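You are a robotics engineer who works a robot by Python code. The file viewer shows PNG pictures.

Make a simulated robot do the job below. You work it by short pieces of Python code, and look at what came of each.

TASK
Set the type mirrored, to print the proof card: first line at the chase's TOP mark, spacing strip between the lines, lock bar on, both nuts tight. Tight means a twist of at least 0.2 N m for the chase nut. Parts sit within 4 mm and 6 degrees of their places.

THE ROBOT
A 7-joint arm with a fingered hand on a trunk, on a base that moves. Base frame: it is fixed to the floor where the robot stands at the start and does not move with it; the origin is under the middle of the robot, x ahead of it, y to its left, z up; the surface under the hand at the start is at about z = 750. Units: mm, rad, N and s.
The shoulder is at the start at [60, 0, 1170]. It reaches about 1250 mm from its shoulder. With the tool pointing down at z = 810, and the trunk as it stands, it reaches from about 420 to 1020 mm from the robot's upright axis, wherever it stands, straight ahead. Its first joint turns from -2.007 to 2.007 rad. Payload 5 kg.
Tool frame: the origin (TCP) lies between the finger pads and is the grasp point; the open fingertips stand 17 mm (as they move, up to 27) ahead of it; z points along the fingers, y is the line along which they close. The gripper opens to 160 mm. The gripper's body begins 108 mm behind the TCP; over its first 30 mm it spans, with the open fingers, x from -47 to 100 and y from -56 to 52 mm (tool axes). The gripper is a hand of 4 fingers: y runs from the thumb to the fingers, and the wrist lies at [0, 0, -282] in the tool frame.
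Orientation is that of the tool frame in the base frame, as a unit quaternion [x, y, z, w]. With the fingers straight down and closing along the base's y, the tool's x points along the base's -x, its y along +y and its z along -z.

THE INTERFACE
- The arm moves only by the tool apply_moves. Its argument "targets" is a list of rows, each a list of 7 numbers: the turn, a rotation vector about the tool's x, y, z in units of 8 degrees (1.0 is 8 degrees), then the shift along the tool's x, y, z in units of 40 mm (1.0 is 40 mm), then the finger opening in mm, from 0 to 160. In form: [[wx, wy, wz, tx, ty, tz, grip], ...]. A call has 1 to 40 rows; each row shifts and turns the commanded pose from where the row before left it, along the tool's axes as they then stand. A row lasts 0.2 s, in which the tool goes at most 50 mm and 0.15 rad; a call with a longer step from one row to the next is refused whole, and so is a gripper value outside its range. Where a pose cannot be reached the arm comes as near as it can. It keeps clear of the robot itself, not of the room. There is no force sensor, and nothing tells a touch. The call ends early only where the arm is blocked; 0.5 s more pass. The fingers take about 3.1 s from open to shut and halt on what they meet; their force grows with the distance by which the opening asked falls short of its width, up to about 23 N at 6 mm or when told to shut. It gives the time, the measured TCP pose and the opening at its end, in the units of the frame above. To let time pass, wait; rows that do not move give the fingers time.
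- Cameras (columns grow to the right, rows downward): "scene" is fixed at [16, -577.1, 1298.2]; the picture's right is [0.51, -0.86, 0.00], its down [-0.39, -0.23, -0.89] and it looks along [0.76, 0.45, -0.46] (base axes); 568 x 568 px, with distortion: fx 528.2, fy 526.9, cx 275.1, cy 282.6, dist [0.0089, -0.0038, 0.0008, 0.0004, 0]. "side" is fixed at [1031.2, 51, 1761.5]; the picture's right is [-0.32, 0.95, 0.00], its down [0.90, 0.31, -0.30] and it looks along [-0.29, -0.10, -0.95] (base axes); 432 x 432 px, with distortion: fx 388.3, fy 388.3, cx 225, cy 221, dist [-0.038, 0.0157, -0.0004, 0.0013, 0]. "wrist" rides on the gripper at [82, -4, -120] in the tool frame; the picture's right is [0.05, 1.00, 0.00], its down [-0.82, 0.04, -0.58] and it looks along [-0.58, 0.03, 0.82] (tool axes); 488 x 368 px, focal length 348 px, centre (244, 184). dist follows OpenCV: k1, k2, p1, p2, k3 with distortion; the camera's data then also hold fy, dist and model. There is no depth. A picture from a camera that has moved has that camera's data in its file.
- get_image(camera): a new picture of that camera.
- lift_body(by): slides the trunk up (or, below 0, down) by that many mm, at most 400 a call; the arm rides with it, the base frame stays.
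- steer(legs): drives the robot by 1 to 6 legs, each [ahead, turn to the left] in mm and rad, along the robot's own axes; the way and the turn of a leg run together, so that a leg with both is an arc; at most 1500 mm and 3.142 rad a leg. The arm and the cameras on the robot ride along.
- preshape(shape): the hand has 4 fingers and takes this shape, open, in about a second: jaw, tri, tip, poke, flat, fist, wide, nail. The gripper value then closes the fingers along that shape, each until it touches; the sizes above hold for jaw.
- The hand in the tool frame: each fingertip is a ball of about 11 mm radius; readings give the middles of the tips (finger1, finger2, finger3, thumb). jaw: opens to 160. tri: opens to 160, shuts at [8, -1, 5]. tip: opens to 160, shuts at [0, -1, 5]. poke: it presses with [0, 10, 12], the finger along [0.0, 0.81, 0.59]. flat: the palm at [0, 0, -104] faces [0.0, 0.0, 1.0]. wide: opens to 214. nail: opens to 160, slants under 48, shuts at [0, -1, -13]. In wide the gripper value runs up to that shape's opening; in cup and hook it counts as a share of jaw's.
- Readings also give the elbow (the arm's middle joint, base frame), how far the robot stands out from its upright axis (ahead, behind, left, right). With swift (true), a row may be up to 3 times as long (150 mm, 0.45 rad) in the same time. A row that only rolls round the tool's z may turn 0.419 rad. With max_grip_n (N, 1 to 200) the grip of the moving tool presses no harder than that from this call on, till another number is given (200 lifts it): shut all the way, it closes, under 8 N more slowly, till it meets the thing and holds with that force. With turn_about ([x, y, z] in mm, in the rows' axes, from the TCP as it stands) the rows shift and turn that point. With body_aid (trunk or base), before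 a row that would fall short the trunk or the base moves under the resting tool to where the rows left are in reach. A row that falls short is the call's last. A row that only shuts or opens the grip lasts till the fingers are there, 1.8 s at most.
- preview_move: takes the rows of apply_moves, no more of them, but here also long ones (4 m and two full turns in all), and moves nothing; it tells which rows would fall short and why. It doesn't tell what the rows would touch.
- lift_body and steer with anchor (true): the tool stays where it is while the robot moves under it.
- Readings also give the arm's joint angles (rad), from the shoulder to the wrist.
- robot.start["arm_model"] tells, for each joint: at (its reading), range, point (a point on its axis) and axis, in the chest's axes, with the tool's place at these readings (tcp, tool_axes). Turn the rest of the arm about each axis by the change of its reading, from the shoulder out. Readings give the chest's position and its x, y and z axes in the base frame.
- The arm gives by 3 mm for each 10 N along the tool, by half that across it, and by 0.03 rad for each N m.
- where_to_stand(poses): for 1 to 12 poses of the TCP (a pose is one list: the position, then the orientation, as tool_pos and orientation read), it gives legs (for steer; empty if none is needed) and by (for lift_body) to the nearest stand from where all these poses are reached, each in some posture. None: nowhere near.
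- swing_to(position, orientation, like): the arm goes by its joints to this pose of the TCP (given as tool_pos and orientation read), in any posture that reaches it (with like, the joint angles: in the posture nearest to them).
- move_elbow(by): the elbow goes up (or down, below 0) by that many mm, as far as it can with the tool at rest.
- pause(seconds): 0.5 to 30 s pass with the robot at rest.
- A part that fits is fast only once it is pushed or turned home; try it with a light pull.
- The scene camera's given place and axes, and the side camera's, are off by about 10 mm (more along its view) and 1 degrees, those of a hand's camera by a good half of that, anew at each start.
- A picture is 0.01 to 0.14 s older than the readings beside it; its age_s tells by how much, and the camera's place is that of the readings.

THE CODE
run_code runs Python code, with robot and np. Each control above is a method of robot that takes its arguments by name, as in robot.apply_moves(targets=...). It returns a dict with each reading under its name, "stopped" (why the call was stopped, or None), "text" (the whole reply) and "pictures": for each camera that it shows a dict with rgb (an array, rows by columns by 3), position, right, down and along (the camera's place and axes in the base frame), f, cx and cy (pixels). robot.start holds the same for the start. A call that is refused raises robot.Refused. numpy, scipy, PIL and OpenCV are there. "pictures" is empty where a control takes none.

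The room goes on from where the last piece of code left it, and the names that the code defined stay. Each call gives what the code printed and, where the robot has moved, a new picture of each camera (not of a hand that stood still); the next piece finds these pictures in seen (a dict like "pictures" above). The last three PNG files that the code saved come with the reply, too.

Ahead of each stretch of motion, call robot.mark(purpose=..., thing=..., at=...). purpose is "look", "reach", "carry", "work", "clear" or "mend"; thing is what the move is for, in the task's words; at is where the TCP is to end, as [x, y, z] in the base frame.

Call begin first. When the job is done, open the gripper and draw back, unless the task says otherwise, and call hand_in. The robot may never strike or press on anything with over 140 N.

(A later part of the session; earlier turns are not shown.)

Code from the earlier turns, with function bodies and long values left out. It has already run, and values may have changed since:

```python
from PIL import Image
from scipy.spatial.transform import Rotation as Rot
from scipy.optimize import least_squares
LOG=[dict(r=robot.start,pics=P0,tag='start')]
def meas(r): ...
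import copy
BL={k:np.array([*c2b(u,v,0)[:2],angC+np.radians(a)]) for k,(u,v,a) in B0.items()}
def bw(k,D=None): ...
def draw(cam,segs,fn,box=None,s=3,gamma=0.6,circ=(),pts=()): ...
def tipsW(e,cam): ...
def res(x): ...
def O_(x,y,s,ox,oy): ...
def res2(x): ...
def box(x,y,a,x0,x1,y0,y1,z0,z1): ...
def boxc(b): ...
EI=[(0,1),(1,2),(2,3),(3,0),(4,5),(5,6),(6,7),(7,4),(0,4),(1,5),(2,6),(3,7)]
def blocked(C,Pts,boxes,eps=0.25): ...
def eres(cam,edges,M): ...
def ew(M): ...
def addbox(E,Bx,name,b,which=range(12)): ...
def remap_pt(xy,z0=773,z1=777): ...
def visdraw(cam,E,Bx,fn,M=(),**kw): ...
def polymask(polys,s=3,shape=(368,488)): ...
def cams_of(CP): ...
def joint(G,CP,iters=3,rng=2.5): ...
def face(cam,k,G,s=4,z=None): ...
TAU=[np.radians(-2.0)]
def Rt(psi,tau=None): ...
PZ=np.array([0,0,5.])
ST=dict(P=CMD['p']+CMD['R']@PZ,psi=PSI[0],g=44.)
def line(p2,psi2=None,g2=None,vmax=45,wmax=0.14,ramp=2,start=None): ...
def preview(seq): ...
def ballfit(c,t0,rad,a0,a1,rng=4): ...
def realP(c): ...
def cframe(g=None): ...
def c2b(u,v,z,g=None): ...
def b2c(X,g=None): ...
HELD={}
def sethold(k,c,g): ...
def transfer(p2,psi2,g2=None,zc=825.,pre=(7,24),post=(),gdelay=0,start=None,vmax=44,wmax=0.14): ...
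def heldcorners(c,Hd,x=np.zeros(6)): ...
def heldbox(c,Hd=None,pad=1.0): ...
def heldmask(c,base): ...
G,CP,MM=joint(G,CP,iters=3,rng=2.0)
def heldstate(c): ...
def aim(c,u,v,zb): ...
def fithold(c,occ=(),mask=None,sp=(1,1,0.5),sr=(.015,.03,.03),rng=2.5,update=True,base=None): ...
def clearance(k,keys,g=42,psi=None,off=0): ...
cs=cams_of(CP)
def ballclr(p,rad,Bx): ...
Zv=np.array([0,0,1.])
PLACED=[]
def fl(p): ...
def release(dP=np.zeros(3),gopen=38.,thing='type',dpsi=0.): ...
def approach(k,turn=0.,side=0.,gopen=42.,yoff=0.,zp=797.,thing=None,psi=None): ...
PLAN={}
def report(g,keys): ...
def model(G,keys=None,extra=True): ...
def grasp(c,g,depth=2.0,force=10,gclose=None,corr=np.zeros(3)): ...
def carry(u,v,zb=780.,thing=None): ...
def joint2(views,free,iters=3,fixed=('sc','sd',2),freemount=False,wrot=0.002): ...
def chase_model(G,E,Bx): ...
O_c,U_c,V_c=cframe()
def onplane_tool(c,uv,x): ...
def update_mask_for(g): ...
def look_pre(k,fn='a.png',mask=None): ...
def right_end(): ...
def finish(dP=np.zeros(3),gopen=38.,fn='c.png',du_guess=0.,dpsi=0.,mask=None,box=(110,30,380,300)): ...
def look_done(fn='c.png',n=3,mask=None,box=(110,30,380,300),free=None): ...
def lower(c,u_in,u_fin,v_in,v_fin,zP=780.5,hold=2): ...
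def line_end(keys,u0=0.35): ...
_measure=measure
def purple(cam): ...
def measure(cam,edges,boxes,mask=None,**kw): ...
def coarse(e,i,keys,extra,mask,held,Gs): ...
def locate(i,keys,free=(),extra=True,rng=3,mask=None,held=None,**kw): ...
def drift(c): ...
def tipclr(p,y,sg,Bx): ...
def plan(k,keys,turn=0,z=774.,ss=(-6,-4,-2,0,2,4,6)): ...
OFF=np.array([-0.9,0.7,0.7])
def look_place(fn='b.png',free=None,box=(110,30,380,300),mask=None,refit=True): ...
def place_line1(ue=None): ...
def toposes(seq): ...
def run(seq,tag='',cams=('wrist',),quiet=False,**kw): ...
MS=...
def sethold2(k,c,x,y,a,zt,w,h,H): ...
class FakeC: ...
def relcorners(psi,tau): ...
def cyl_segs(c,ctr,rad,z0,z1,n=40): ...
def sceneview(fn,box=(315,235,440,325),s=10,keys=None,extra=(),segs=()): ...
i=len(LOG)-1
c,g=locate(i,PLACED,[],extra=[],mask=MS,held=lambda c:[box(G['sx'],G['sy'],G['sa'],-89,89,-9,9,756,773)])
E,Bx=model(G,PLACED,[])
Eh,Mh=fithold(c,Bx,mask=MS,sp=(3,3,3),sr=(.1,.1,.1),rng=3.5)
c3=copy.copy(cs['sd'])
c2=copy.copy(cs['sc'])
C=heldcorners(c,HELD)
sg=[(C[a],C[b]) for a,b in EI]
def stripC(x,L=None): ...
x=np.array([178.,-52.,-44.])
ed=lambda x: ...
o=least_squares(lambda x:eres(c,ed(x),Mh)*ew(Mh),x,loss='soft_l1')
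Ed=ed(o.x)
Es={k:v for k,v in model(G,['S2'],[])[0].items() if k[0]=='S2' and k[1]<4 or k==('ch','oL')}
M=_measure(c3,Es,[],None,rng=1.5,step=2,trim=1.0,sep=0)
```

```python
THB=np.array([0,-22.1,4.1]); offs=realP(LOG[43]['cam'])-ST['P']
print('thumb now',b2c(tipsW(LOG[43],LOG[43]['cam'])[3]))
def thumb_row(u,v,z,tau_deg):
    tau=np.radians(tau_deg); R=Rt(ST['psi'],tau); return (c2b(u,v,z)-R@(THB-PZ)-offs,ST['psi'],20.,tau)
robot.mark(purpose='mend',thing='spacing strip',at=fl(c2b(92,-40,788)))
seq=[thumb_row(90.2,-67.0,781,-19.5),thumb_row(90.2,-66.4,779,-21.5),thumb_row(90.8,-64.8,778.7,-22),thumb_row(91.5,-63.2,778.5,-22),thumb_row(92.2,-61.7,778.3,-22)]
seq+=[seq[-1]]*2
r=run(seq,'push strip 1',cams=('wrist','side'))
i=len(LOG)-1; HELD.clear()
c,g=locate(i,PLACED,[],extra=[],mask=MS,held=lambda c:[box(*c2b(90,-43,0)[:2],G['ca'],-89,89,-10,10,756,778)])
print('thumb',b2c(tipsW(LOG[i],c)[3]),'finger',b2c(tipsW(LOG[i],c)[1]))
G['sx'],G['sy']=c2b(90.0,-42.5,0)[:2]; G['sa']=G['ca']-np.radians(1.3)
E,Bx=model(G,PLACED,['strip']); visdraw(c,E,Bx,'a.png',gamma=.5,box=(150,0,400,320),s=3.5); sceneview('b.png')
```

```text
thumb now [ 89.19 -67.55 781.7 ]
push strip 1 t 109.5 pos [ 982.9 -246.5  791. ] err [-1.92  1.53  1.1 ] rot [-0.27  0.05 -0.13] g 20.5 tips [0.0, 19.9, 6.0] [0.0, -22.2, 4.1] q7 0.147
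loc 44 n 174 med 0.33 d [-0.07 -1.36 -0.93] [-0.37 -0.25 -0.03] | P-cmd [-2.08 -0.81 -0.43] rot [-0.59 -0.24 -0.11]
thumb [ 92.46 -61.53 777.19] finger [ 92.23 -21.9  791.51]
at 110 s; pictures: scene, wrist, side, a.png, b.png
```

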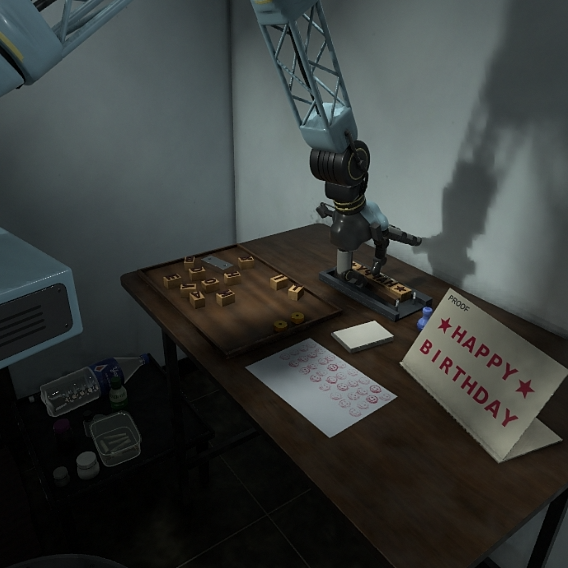

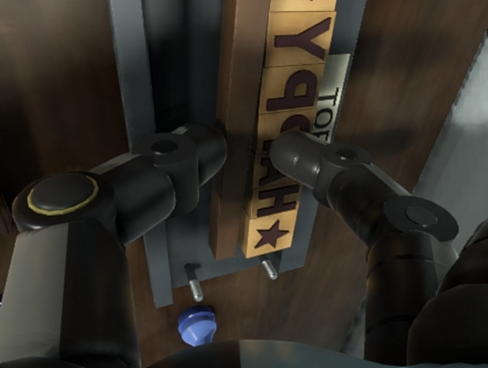

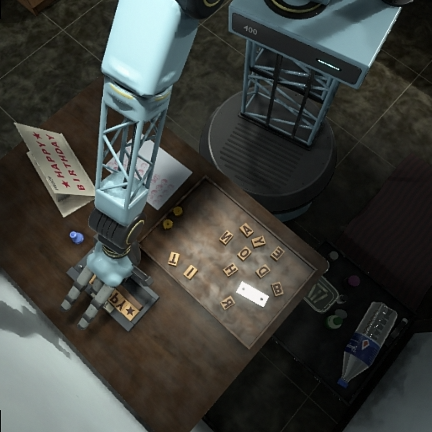

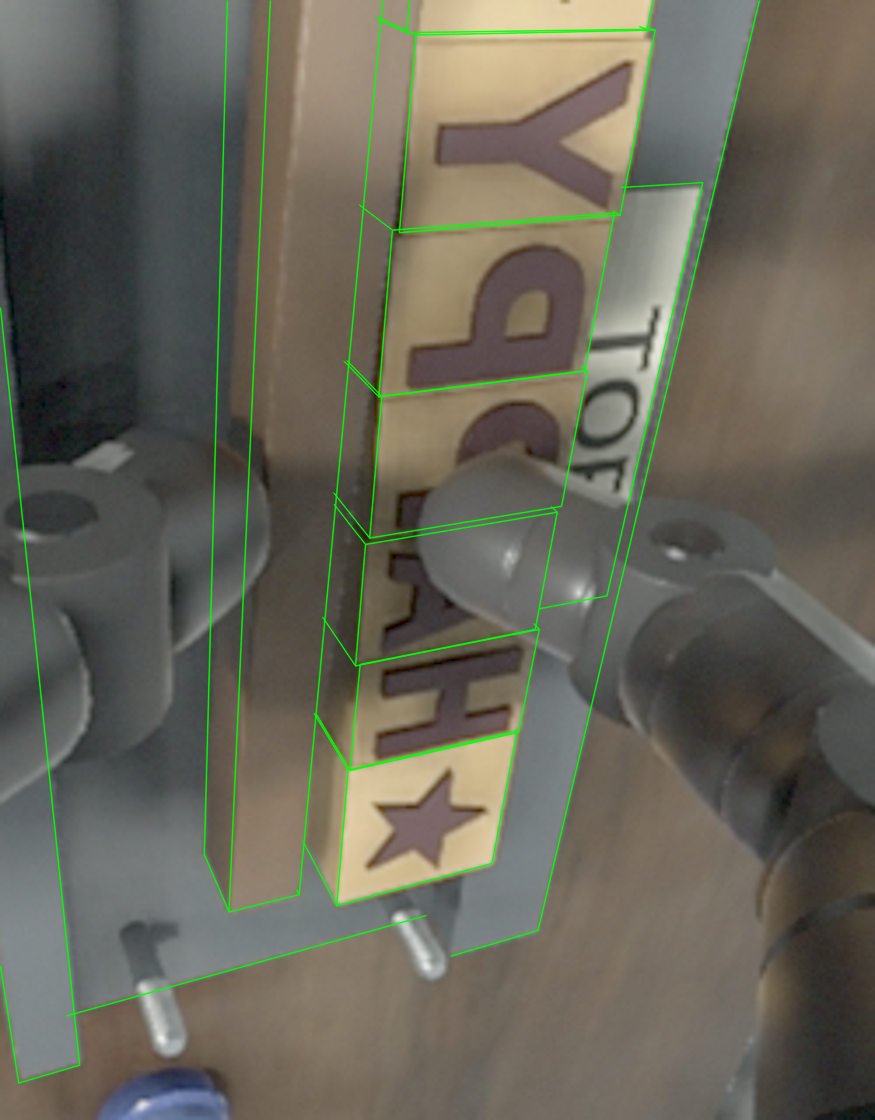

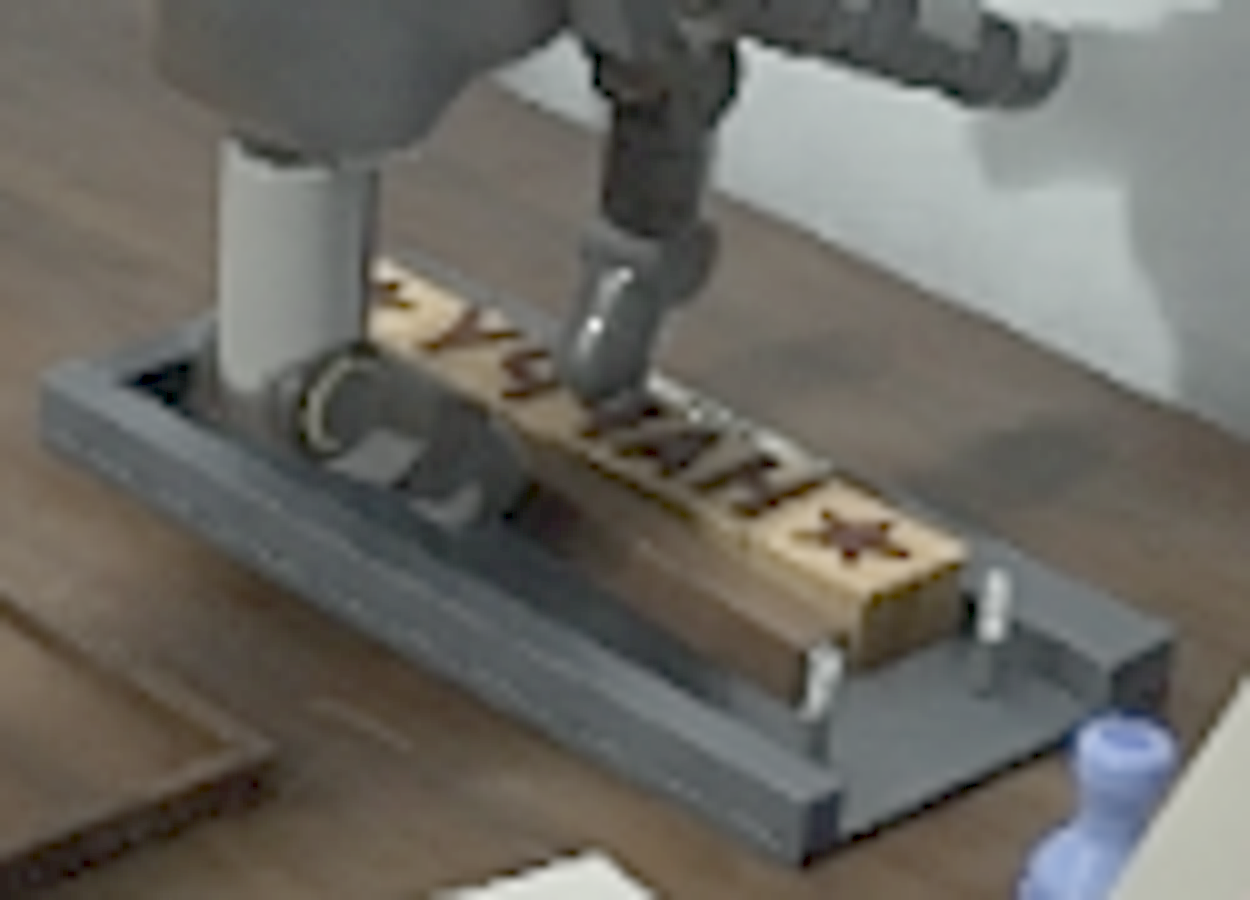

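```python
def stripC(x,L=None):
    ur,vr,vl,zl,roll=x; L=L or G['sL']; Wd=G['sW']; H=G['sz']-G['zf']
    pit=np.arcsin((zl-756.1)/L); ya=np.arcsin((vr-vl)/L)
    R=Rot.from_euler('z',G['ca']+ya).as_matrix()@Rot.from_euler('y',pit).as_matrix()@Rot.from_euler('x',roll).as_matrix()
    return c2b(ur,vr,756.1)+boxc(box(0,0,0,-L,0,-Wd/2,Wd/2,0,H))@R.T
def fitstrip(c,x0,mask,fn='a.png',box=(150,0,400,320)):
    x=np.array(x0,float); ed=lambda x:{('strip',i):(stripC(x)[a],stripC(x)[b]) for i,(a,b) in enumerate(EI) if i in(0,1,2,3,4,9)}
    for it in range(4):
        M=measure(c,ed(x),[],mask,rng=3.5 if it==0 else 2,step=5,ming=2); Wt=ew(M)
        o=least_squares(lambda x:np.r_[eres(c,ed(x),M)*Wt,x[4]/.01],x,loss='soft_l1',x_scale='jac'); x=o.x
    print('strip',x[:4],np.degrees(x[4]),len(M),np.median(abs(o.fun[:-1]/Wt))); print(b2c(stripC(x))[4:])
    draw(c,list(ed(x).values()),fn,pts=[m[2] for m in M],gamma=.5,box=box,s=3.5); return x
c,g=locate(i,PLACED,[],soft=['S2x','S2y','S2a'],extra=[],mask=MS,held=lambda c:[box(*c2b(90,-43,0)[:2],G['ca'],-89,89,-10,11,756,781)]); report(g,['S2'])
xs=fitstrip(c,[178.5,-44,-40.5,767,0],MS)
x43=fitstrip(LOG[43]['cam'],[177.4,-50.6,-42.8,767.6,0],MS,fn='c.png')
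c3.rgb=LOG[i]['pics']['side']['rgb']; C=stripC(xs); sg=[(C[a],C[b]) for a,b in EI]
Image.fromarray(np.hstack([draw(c3,[],None,box=(105,275,170,335),s=11,gamma=.6),draw(c3,sg[:4],None,box=(105,275,170,335),s=11,gamma=.6)])).save('b.png')
```

```text
loc 44 n 154 med 0.26 d [-0.01 -1.42 -0.72] [-0.22 -0.07 -0.02] | P-cmd [-2.03 -0.87 -0.22] rot [-0.44 -0.07 -0.1 ]
  S2 u 16.97 (0.40..33.54) v -17.77 yaw 0.20
strip [177.92 -44.41 -42.74 774.38] 0.8091474516803692 132 0.26854464387633026
[[  1.4  -49.55 774.29]
 [177.84 -51.2  756.  ]
 [177.99 -37.61 756.2 ]
 [  1.55 -35.96 774.48]]
strip [176.94 -50.53 -44.47 773.07] 0.7265957670421384 129 0.2550522298137824
[[  0.22 -51.29 772.98]
 [176.7  -57.33 756.01]
 [177.18 -43.74 756.19]
 [  0.7  -37.7  773.15]]
at 110 s; pictures: a.png, c.png, b.png
```

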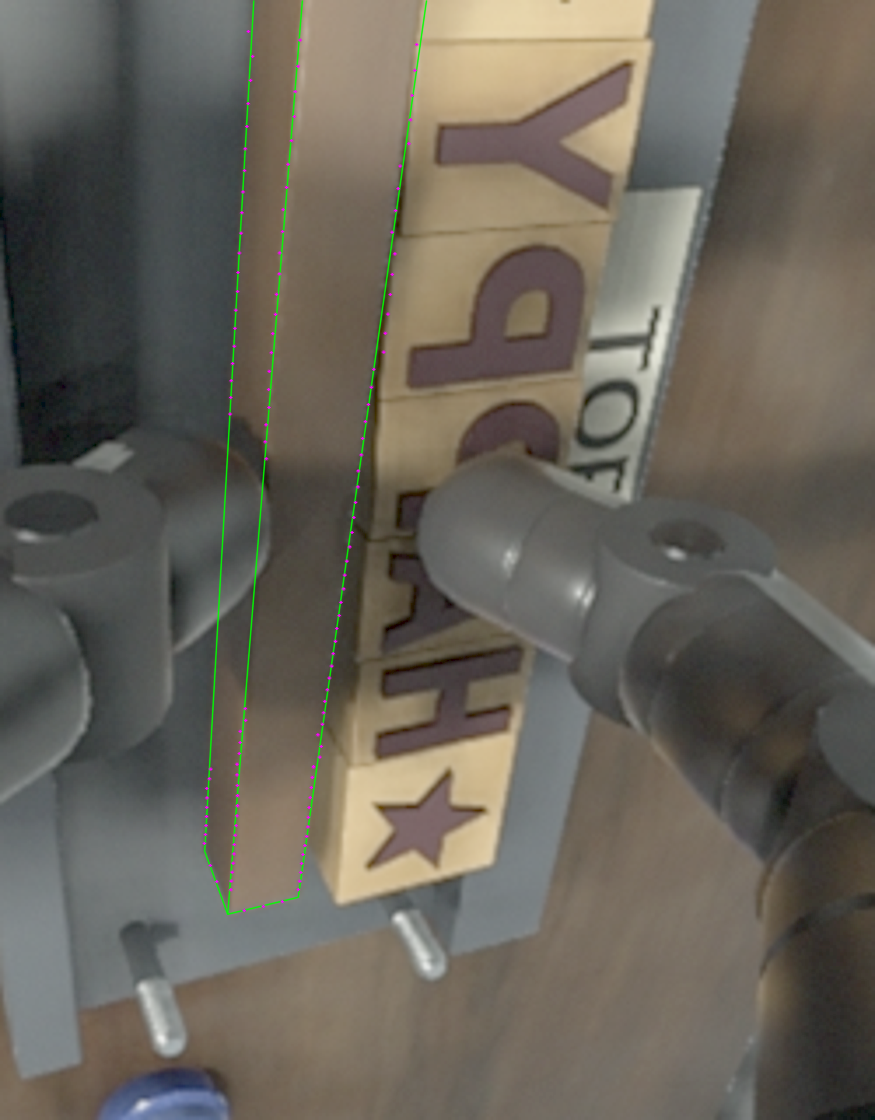

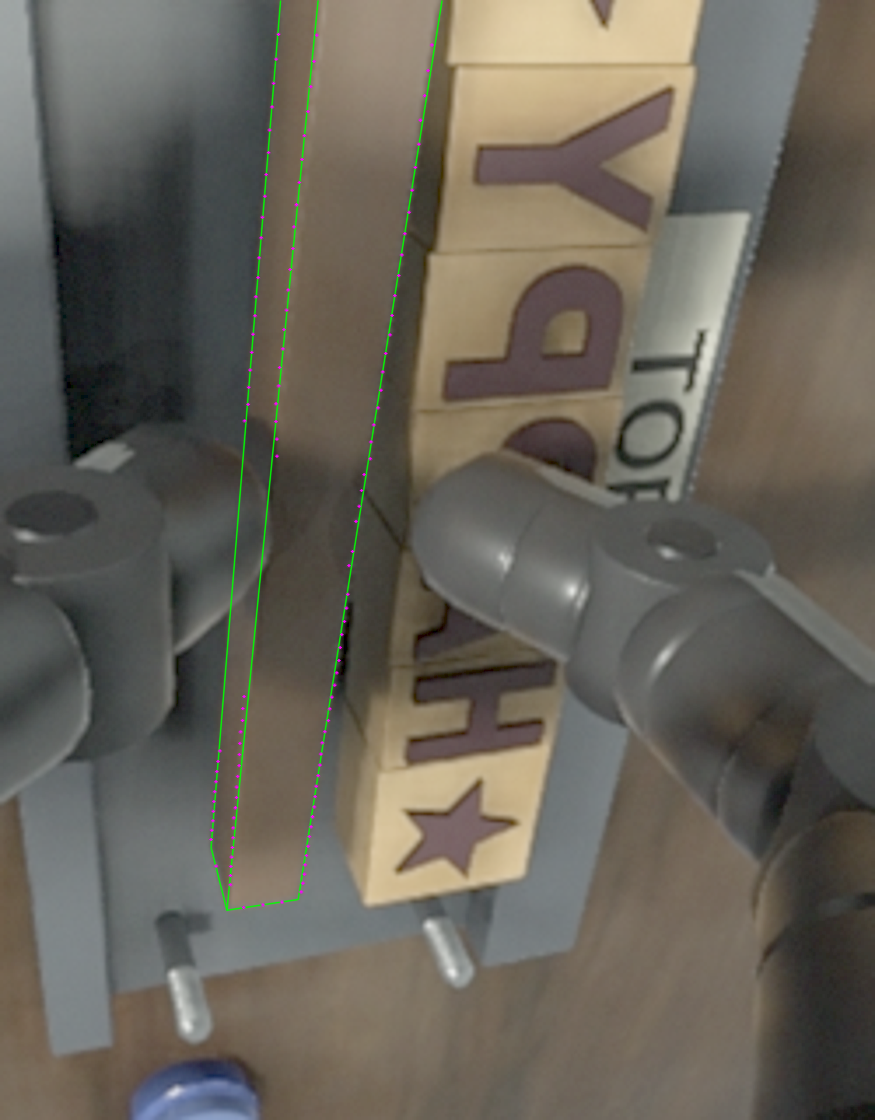

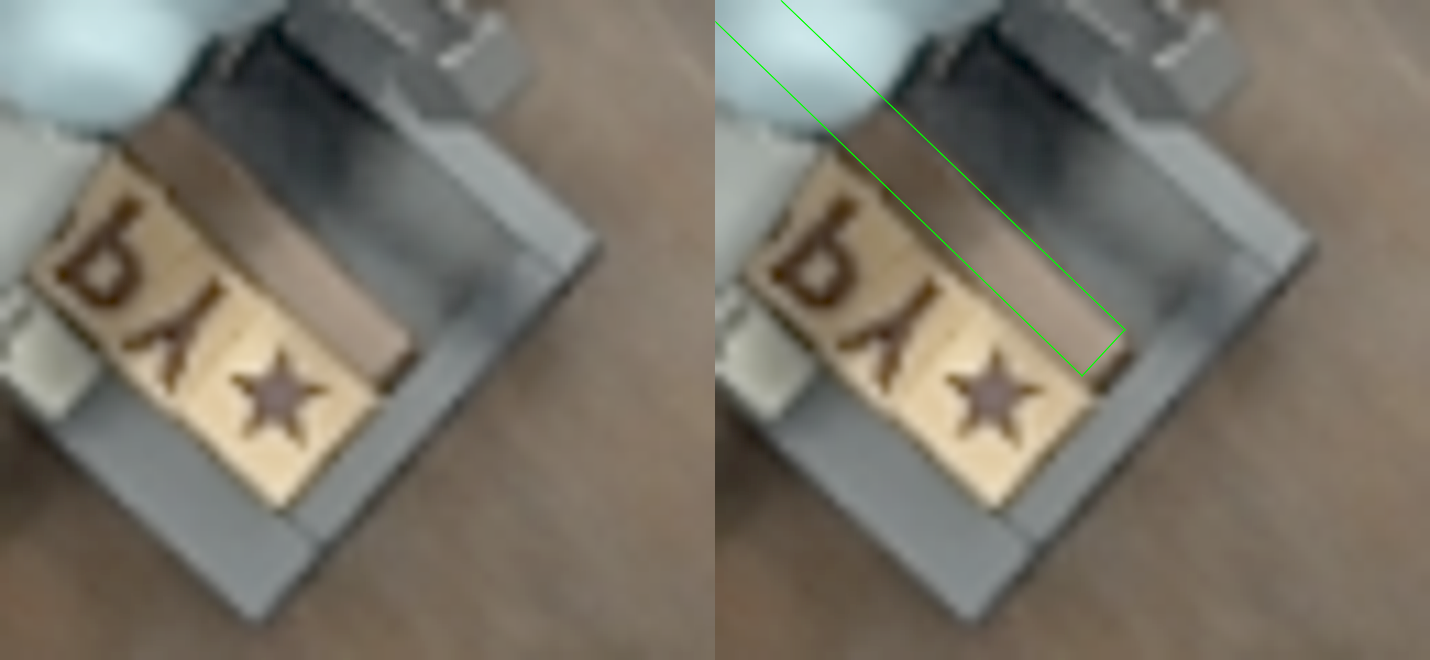

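```python
offs=realP(c)-ST['P']
seq=[thumb_row(93.2,-60.7,776.8,-22.3),thumb_row(93.8,-59.9,776.3,-22.6),thumb_row(94.3,-59.2,775.8,-23)]
seq+=[seq[-1]]*2
r=run(seq,'push strip 2',cams=('wrist','side'))
i=len(LOG)-1
c,g=locate(i,PLACED,[],soft=['S2x','S2y','S2a'],extra=[],mask=MS,held=lambda c:[box(*c2b(90,-42,0)[:2],G['ca'],-89,89,-10,10,756,778)])
print('thumb',b2c(tipsW(LOG[i],c)[3]),'finger',b2c(tipsW(LOG[i],c)[1]))
G['sx'],G['sy']=c2b(90.0,-40.5,0)[:2]; G['sa']=G['ca']
E,Bx=model(G,PLACED,['strip']); visdraw(c,E,Bx,'a.png',gamma=.5,box=(150,0,400,320),s=3.5); sceneview('b.png')
c3.rgb=LOG[i]['pics']['side']['rgb']; draw(c3,[],'c.png',box=(105,275,170,335),s=11,gamma=.6)
```

```text
push strip 2 t 110.6 pos [ 984.9 -249.4  789.9] err [-1.09  1.08  1.47] rot [ 0.07 -0.02 -0.09] g 20.5 tips [0.0, 19.9, 6.0] [0.0, -22.2, 4.1] q7 0.143
loc 45 n 163 med 0.25 d [-0.09 -0.57 -0.79] [-0.22  0.03 -0.09] | P-cmd [-2.03 -0.46 -0.02] rot [-0.18  0.04 -0.17]
thumb [ 93.89 -59.44 775.95] finger [ 93.77 -19.95 790.68]
at 111 s; pictures: scene, wrist, side, a.png, b.png, c.png
```

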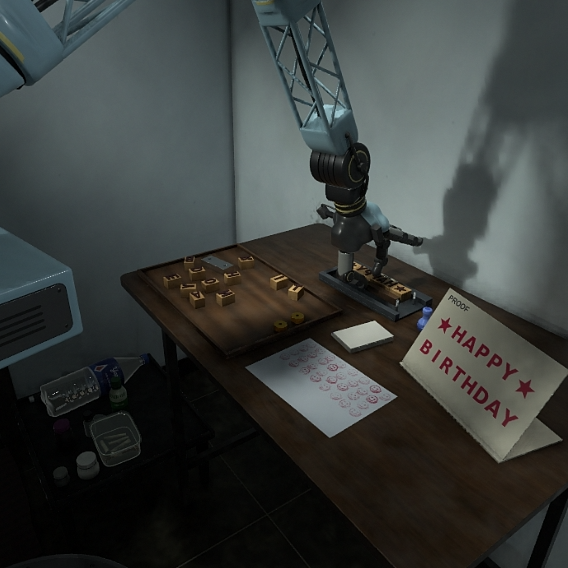

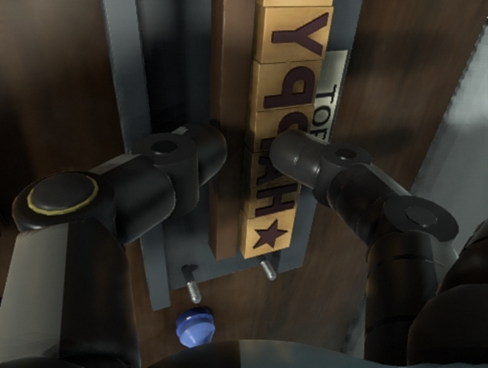

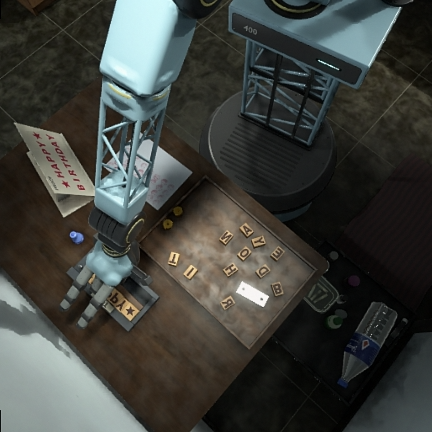

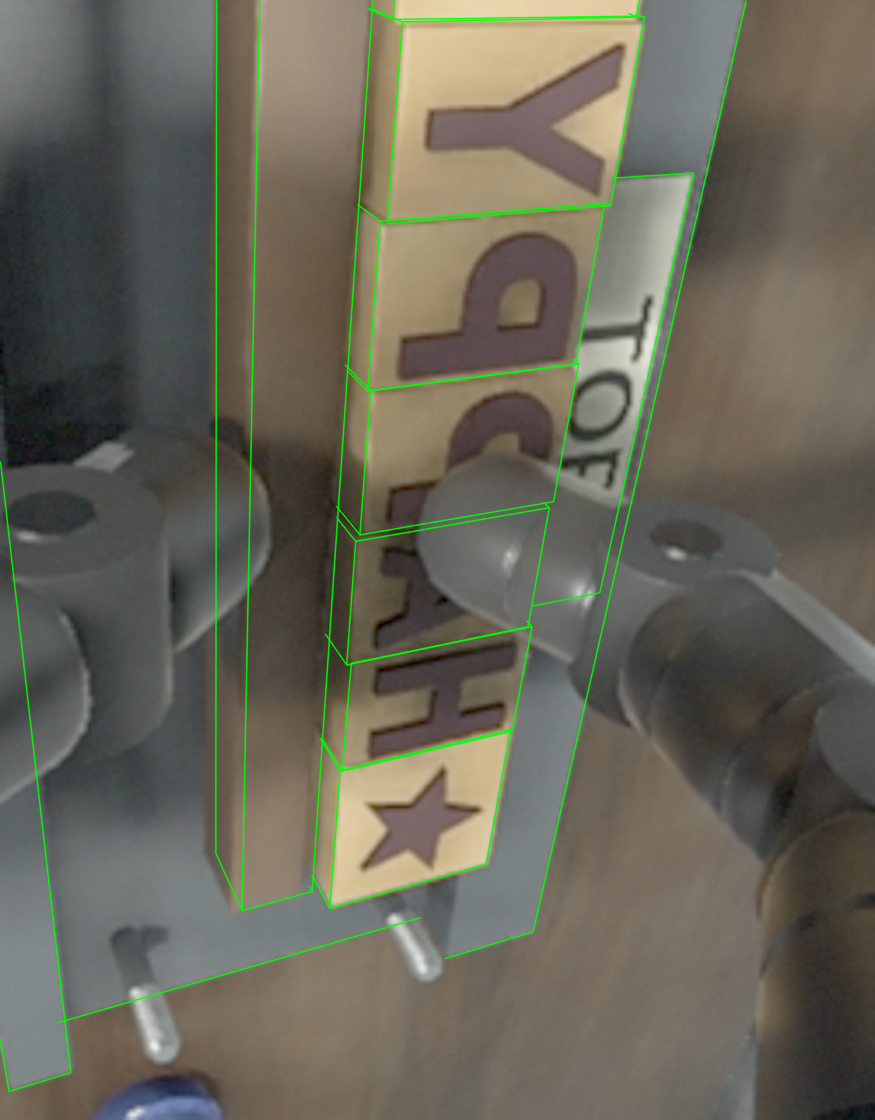

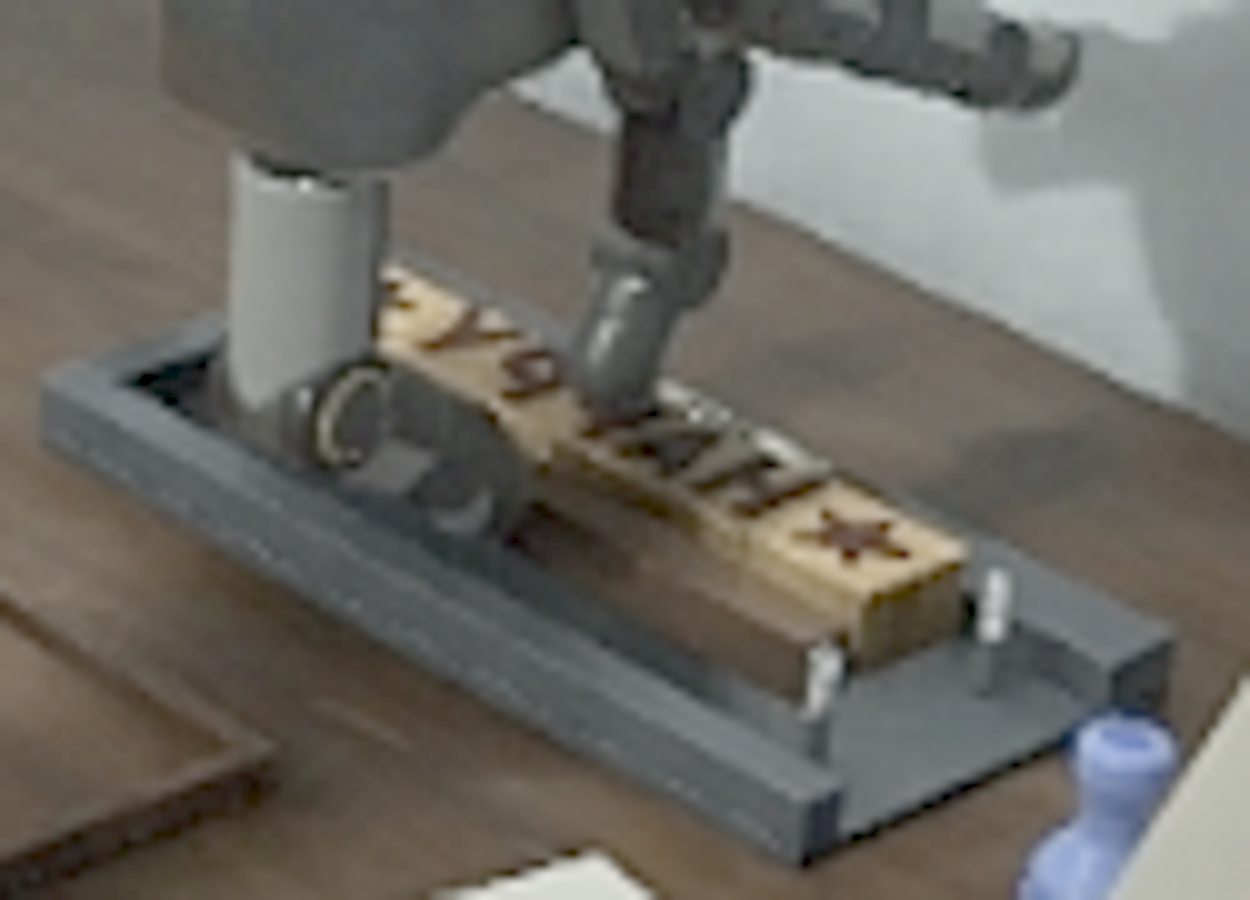

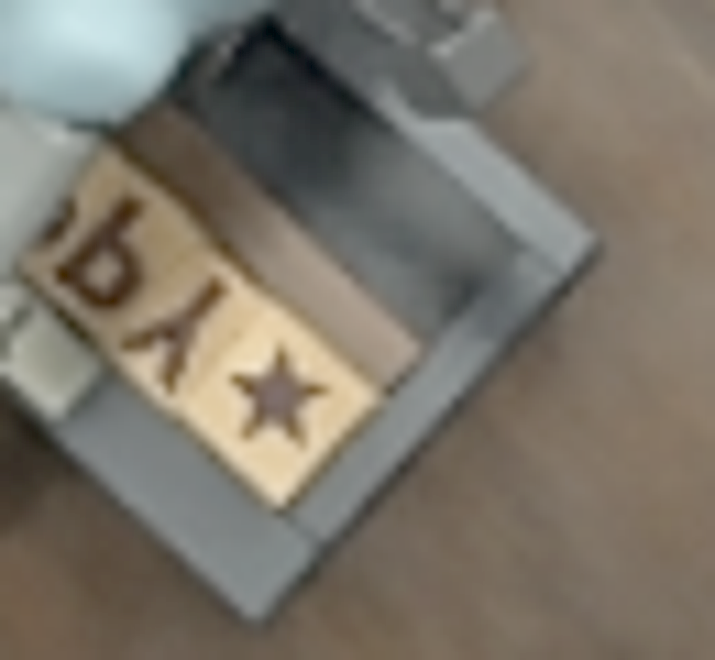

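```python
offs=realP(c)-ST['P']
robot.mark(purpose='work',thing='spacing strip',at=fl(c2b(93,-37,788)))
seq=[thumb_row(93.8,-58.6,775.3,-24),thumb_row(93.7,-57.5,775.1,-24.3),thumb_row(93.6,-56.4,775.1,-24.3)]
seq+=[seq[-1]]*2
r=run(seq,'push strip 3',cams=('wrist','side'))
i=len(LOG)-1; G['sx'],G['sy']=c2b(90.0,-39.3,0)[:2]
for k in PLACED: p=b2c(np.array([G[k+'x'],G[k+'y'],0])); G[k+'x'],G[k+'y']=c2b(p[0],-16.5,0)[:2]; G[k+'a']=G['ca']+np.pi/2
c,g=locate(i,PLACED,['sx','sy','sa'],soft=[k+q for k in PLACED for q in 'xya'],extra=['strip'],mask=MS); report(g,PLACED)
print('thumb',b2c(tipsW(LOG[i],c)[3]),'finger',b2c(tipsW(LOG[i],c)[1])); print('strip',b2c(np.array([g['sx'],g['sy'],0])),np.degrees(g['sa']-g['ca']))
E,Bx=model(g,PLACED,['strip']); visdraw(c,E,Bx,'a.png',LOG[i]['M'],gamma=.5,box=(150,0,400,320),s=3.5)
c3.rgb=LOG[i]['pics']['side']['rgb']; draw(c3,[],'c.png',box=(105,275,170,335),s=11,gamma=.6)
```

```text
push strip 3 t 111.7 pos [ 987.4 -250.2  788.9] err [-1.19  0.99  0.95] rot [-0.09  0.21  0.06] g 20.5 tips [0.0, 19.9, 6.0] [0.0, -22.8, 4.4] q7 0.147
loc 46 n 304 med 0.17 d [-0.03 -0.7  -0.32] [-0.29  0.14 -0.17] | P-cmd [-1.68 -0.47  0.46] rot [-0.31  0.32 -0.17]
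  S2 u 17.15 (0.58..33.72) v -16.50 yaw -0.04
  Y1 u 44.70 (33.66..55.74) v -16.19 yaw 0.06
  P1 u 66.59 (55.55..77.63) v -16.34 yaw -0.05
  P2 u 88.55 (77.51..99.59) v -16.02 yaw 0.50
  A1 u 113.01 (101.97..124.05) v -15.95 yaw 0.29
  H2 u 133.71 (122.67..144.75) v -16.24 yaw 0.07
  S1 u 160.78 (144.21..177.35) v -16.02 yaw 0.07
thumb [ 93.48 -56.61 775.08] finger [ 93.29 -16.99 791.07]
strip [ 89.99 -38.9    0.  ] 0.07596609041870234
at 112 s; pictures: scene, wrist, side, a.png, c.png
```

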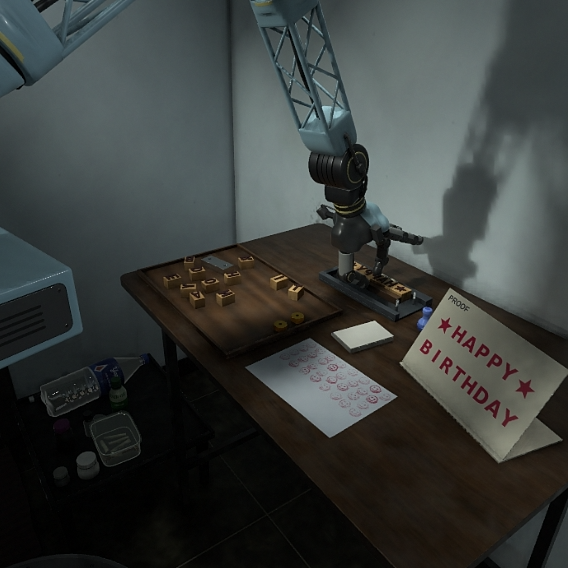

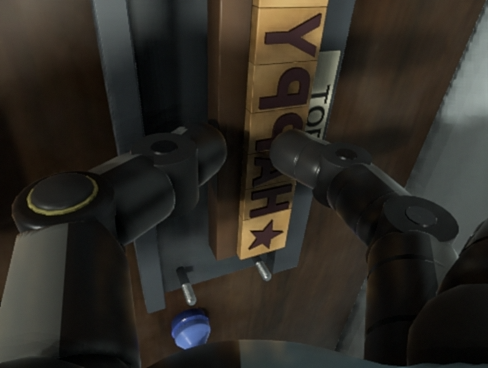

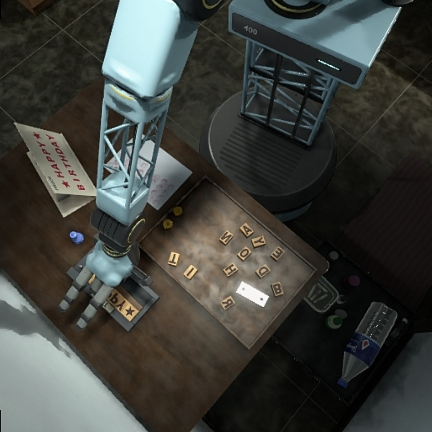

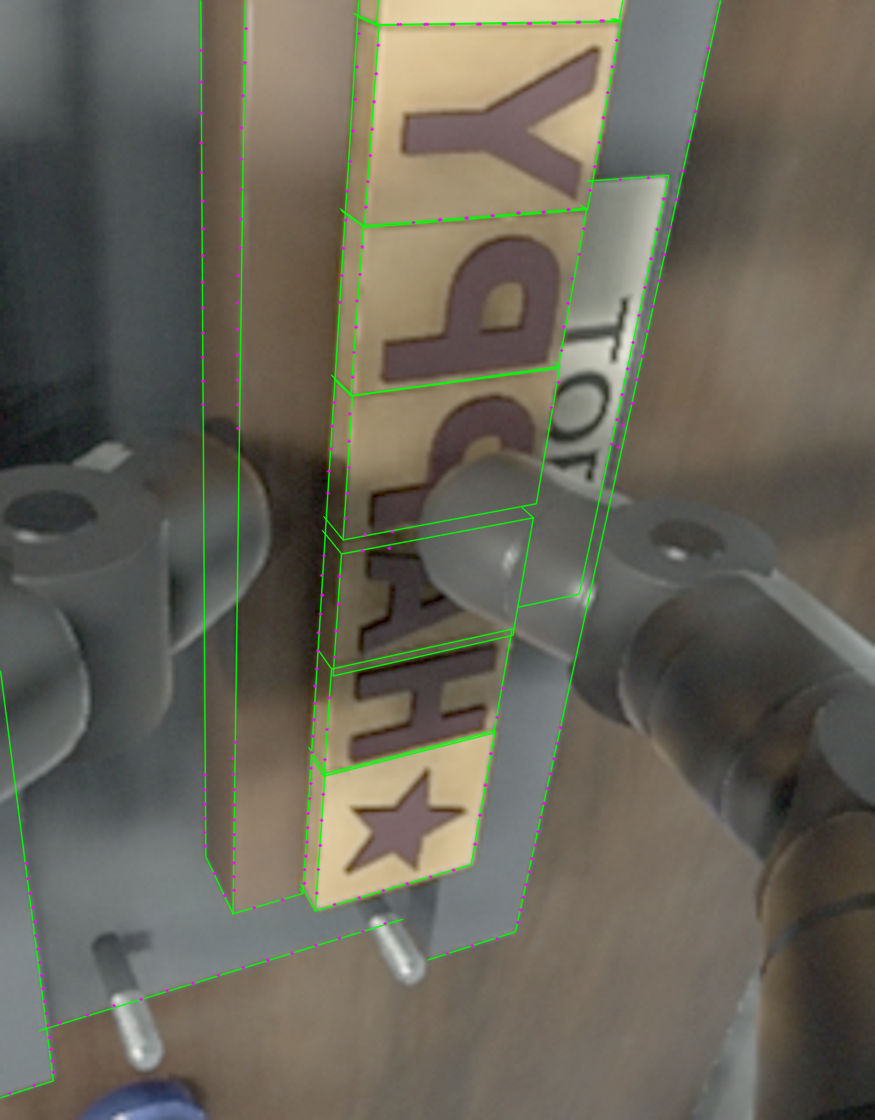

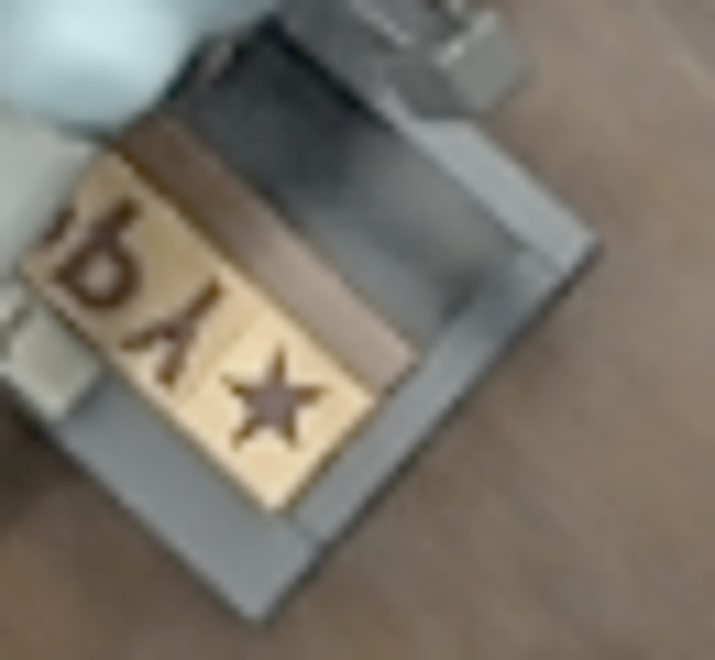

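```python
G.update({k:g[k] for k in('sx','sy','sa')})
e=0.4
for k in PLACED:
    w=bw(k,G); G[k+'x'],G[k+'y']=c2b(e+w/2,-16.25,0)[:2]; G[k+'a']=G['ca']+np.pi/2; e+=w+0.05
print(e)
LINE1=list(PLACED); left=[k for k in BL if k not in PLACED]
for t in (-np.pi/2,np.pi/2,np.pi): print(round(np.degrees(t)),plan('Y2',left,t,ss=(-9,-8,-7,-6,-4,4,6,7,8,9)))
print({k:(round(G[k+'x'],1),round(G[k+'y'],1),round(np.degrees(G[k+'a']),1)) for k in left})
```

```text
177.43005204586535
-90 [(-9, [5.0, 5.0, 0.25, -8.6]), (-8, [5.0, 5.0, 0.25, -8.3]), (-7, [5.0, 5.0, 0.25, -8.0]), (-6, [5.0, 5.0, 0.25, -7.7]), (-4, [5.0, 5.0, 0.25, -7.0]), (4, [5.0, 5.0, 0.25, -2.0]), (6, [4.5, 4.4, 0.25, -0.2]), (7, [4.0, 4.0, 0.75, 0.5]), (8, [3.75, 3.6, 1.25, 1.2]), (9, [3.25, 3.2, 2.25, 2.0])]
90 [(-9, [4.0, 3.8, 2.5, 2.5]), (-8, [3.0, 3.0, 2.75, 2.8]), (-7, [2.25, 2.2, 3.25, 3.1]), (-6, [1.75, 1.5, 3.5, 3.5]), (-4, [0.25, 0.1, 4.25, 4.2]), (4, [0.25, -4.7, 5.0, 5.0]), (6, [0.25, -5.2, 5.0, 5.0]), (7, [0.25, -5.4, 5.0, 5.0]), (8, [0.25, -5.8, 5.0, 5.0]), (9, [0.25, -6.1, 5.0, 5.0])]
180 [(-9, [1.0, 1.0, 5.0, 5.0]), (-8, [0.5, 0.5, 5.0, 5.0]), (-7, [0.25, -0.1, 5.0, 5.0]), (-6, [0.25, -0.8, 5.0, 5.0]), (-4, [0.25, -2.0, 5.0, 5.0]), (4, [0.25, -5.0, 5.0, 5.0]), (6, [0.25, -5.7, 5.0, 5.0]), (7, [0.25, -6.2, 5.0, 5.0]), (8, [0.25, -6.6, 5.0, 5.0]), (9, [0.25, -7.0, 5.0, 5.0])]
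{'R': (np.float64(937.3), np.float64(34.7), np.float64(140.4)), 'I': (np.float64(893.2), np.float64(-80.1), np.float64(-20.8)), 'T': (np.float64(872.5), np.float64(-136.1), np.float64(3.8)), 'H1': (np.float64(854.9), np.float64(16.0), np.float64(144.0)), 'B': (np.float64(864.2), np.float64(144.0), np.float64(34.7)), 'D': (np.float64(831.9), np.float64(96.0), np.float64(145.4)), 'O': (np.float64(802.4), np.float64(37.2), np.float64(-25.9)), 'N': (np.float64(776.2), np.float64(-21.4), np.float64(-21.8)), 'E': (np.float64(775.8), np.float64(119.1), np.float64(-24.1)), 'Y2': (np.float64(761.0), np.float64(65.2), np.float64(125.6)), 'A2': (np.float64(739.4), np.float64(24.0), np.float64(-122.0))}
at 112 s; pictures: none, as the robot has not moved
```

```python
k='Y2'; turn=-np.pi/2; side=8.7; yoff=0.6; psi=G[k+'a']+turn
y=np.array([np.cos(psi),np.sin(psi),0]); x=np.array([-y[1],y[0],0]); T=np.array([G[k+'x'],G[k+'y'],0])+side*x+yoff*y
robot.mark(purpose='reach',thing='type (Y)',at=fl(T+[0,0,778]))
t0=ST['tau']; p0=ST['P']-2.0*V_c+2*Zv
seq=[(p0,ST['psi'],20.)]+transfer(T+[0,0,797]-OFF,psi,27.5,zc=822,pre=(10,26),start=(p0,ST['psi'],20.),wmax=0.125); n=len(seq)
seq=[(a,b,c_ if j>=n-1 or j<3 else 27.5,t0+(TAU[0]-t0)*np.clip((j-1)/(n-4),0,1)) for j,(a,b,c_) in enumerate(seq)]
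pv=preview(seq); print(pv[:60]); PLAN.update(k=k,turn=turn,side=side,yoff=yoff)
MM_=polymask([[(0,540),(200,520),(320,430),(440,380),(550,355),(630,380),(665,440),(660,520),(610,640),(360,760),(420,1104),(0,1104)],
 [(820,460),(845,400),(910,380),(1170,450),(1290,590),(1400,610),(1464,520),(1464,1104),(1090,1104),(1090,760),(920,590),(830,520)],[(400,1104),(500,1050),(700,1010),(1000,1040),(1150,1104)]])
if pv.startswith('every'):
    r=run(seq,'pre Y2'); c,g=look_pre('Y2',mask=MM_); G.update({q:g[q] for q in('Y2x','Y2y','Y2a')})
    print(plan('Y2',left,turn,ss=(8,8.7,9.5)))
```

```text
every row is in reach
fingertips at the last pose, as now be
pre Y2 t 115.2 pos [755.9  73.  802. ] err [-1.26  1.15  0.7 ] rot [ 0.21  0.02 -0.3 ] g 28.2 tips [0.0, 24.4, 6.5] [0.3, -26.1, 3.4] q7 -0.15
loc 47 n 161 med 0.15 d [ 0.46  0.09 -0.41] [-0.2   0.06  0.02] | P-cmd [-0.63  0.83  0.34] rot [-0.11  0.04 -0.13]
  moved by [-0.3, -2.46] 0.44
[(8, [5.0, 4.8, 0.25, -0.8]), (8.7, [4.75, 4.5, 0.25, -0.1]), (9.5, [4.25, 4.2, 0.75, 0.5])]
at 115 s; pictures: scene, wrist, side, a.png
```

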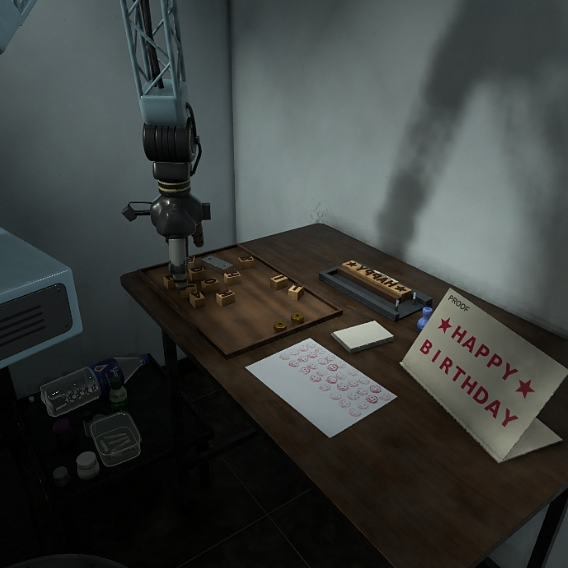

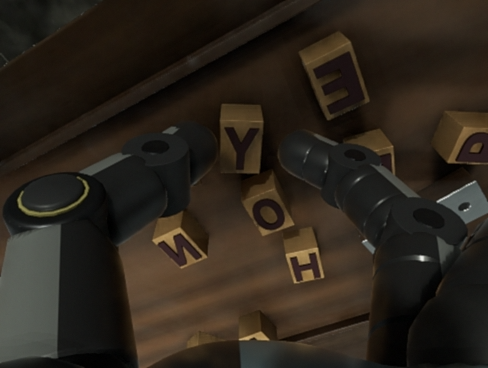

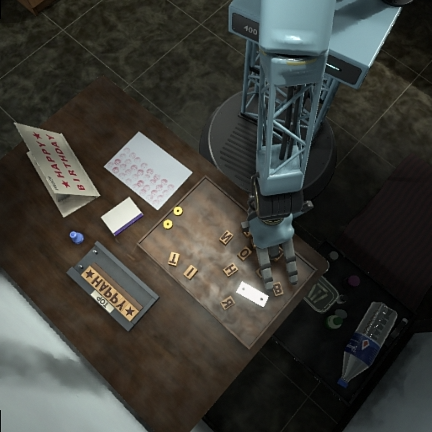

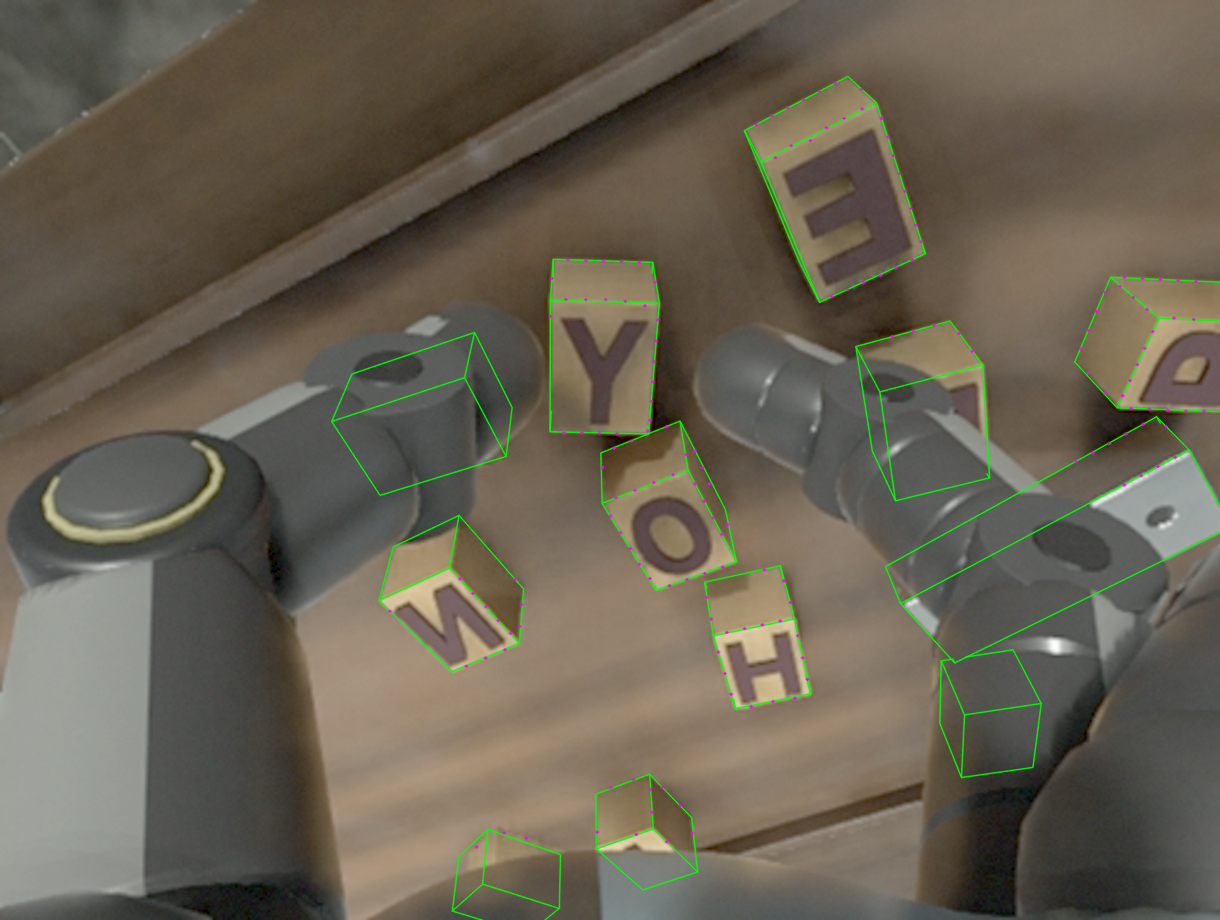

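```python
for j,e in enumerate(LOG):
    if j>=4 and (e['tag'].startswith('grip') or e['tag'].startswith('pre')):
        t=e['r']['fingertips']; p,R=meas(e['r']); print(j,e['tag'],e['r']['grip_width'],t[0],t[2],[np.round(p+R@np.array(t[k])).tolist() for k in (0,2)])
Gs0={'P1':(958.1,103.9,-28.8),'R':(935.9,34.3,140.6),'I':(892.5,-80.2,-20.5),'T':(872.0,-136.1,3.7),'H1':(854.1,15.6,144),'B':(864.7,144.2,32.6),'D':(831.1,95.4,144.1),'O':(802,36.7,-25.8),'N':(776,-21.6,-21.4),'E':(775.4,118.9,-24.1),'Y2':(761,65.3,125.3),'A2':(739.4,23.1,-122.1)}
print({k:np.round([G[k+'x']-v[0],G[k+'y']-v[1],np.degrees(G[k+'a'])-v[2]],1).tolist() for k,v in Gs0.items() if k in left})
c3.rgb=seen['side']['rgb']; im0=LOG[0]['pics']['side']['rgb']; im1=LOG[46]['pics']['side']['rgb'] if 'side' in LOG[46]['pics'] else None
Image.fromarray(np.dstack([im0[190:330,140:330,0],im1[190:330,140:330,0],im1[190:330,140:330,0]])).resize((1330,980),Image.BICUBIC).save('a.png')
```

```text
4 pre S2 42.5 [30.6, 119.2, -11.3] [-30.5, 117.5, -7.2] [[759.0, -159.0, 818.0], [725.0, -108.0, 814.0]]
5 grip S2 28.2 [30.2, 109.7, -2.4] [-31.1, 110.0, -3.3] [[767.0, -153.0, 783.0], [731.0, -103.0, 784.0]]
9 pre Y1 41.6 [30.1, 124.5, -15.5] [-30.1, 124.1, -15.5] [[986.0, -187.0, 821.0], [973.0, -246.0, 821.0]]
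10 grip Y1 28.6 [29.8, 111.6, -6.1] [-30.5, 111.3, -5.0] [[973.0, -185.0, 790.0], [960.0, -244.0, 789.0]]
14 pre P1 38.5 [30.2, 123.4, -14.8] [-29.9, 124.3, -15.6] [[1083.0, 72.0, 821.0], [1055.0, 19.0, 822.0]]
15 grip P1 28.5 [30.6, 110.9, -4.0] [-30.4, 110.7, -3.9] [[1071.0, 79.0, 786.0], [1043.0, 25.0, 786.0]]
19 pre P2 41.9 [29.5, 124.2, -15.2] [-28.9, 125.3, -15.1] [[780.0, 295.0, 822.0], [838.0, 299.0, 822.0]]
20 grip P2 30.7 [30.1, 113.1, -5.6] [-29.8, 112.9, -6.0] [[784.0, 286.0, 788.0], [844.0, 287.0, 789.0]]
24 pre A1 38.7 [30.3, 125.8, -14.6] [-29.7, 125.1, -14.9] [[865.0, -148.0, 822.0], [812.0, -121.0, 822.0]]
25 grip A1 29.8 [30.3, 113.3, -4.6] [-29.4, 112.4, -5.5] [[870.0, -135.0, 787.0], [817.0, -108.0, 788.0]]
29 pre H2 37.8 [29.7, 123.3, -14.3] [-30.1, 125.7, -15.2] [[708.0, 112.0, 819.0], [766.0, 97.0, 820.0]]
30 grip H2 29.0 [30.2, 107.8, -2.2] [-29.4, 110.8, -3.5] [[704.0, 93.0, 786.0], [761.0, 79.0, 788.0]]
34 pre S1 38.5 [31.0, 124.6, -15.0] [-29.6, 125.2, -15.0] [[767.0, -202.0, 823.0], [707.0, -193.0, 822.0]]
35 grip S1 29.2 [29.7, 110.8, -4.3] [-29.5, 110.4, -4.2] [[769.0, -190.0, 785.0], [711.0, -181.0, 785.0]]
39 pre strip 22.8 [30.0, 121.9, -12.0] [-29.4, 125.7, -14.8] [[710.0, -238.0, 814.0], [654.0, -217.0, 817.0]]
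40 grip strip 11.4 [30.2, 110.6, -4.5] [-30.2, 112.5, -5.5] [[714.0, -232.0, 782.0], [658.0, -209.0, 783.0]]
47 pre Y2 28.2 [30.0, 125.0, -15.5] [-29.8, 123.2, -13.6] [[840.0, 169.0, 822.0], [873.0, 120.0, 820.0]]
{'R': [1.4, 0.4, -0.2], 'I': [0.7, 0.1, -0.3], 'T': [0.5, -0.0, 0.1], 'H1': [0.6, 0.5, 0.0], 'B': [-0.3, -0.2, 2.6], 'D': [0.5, 0.4, 1.5], 'O': [0.4, 0.5, -0.3], 'N': [0.3, 0.1, -0.6], 'E': [0.3, 0.2, 0.2], 'Y2': [-0.3, -2.5, 0.8], 'A2': [0.0, 0.9, 0.1]}
at 115 s; pictures: a.png
```

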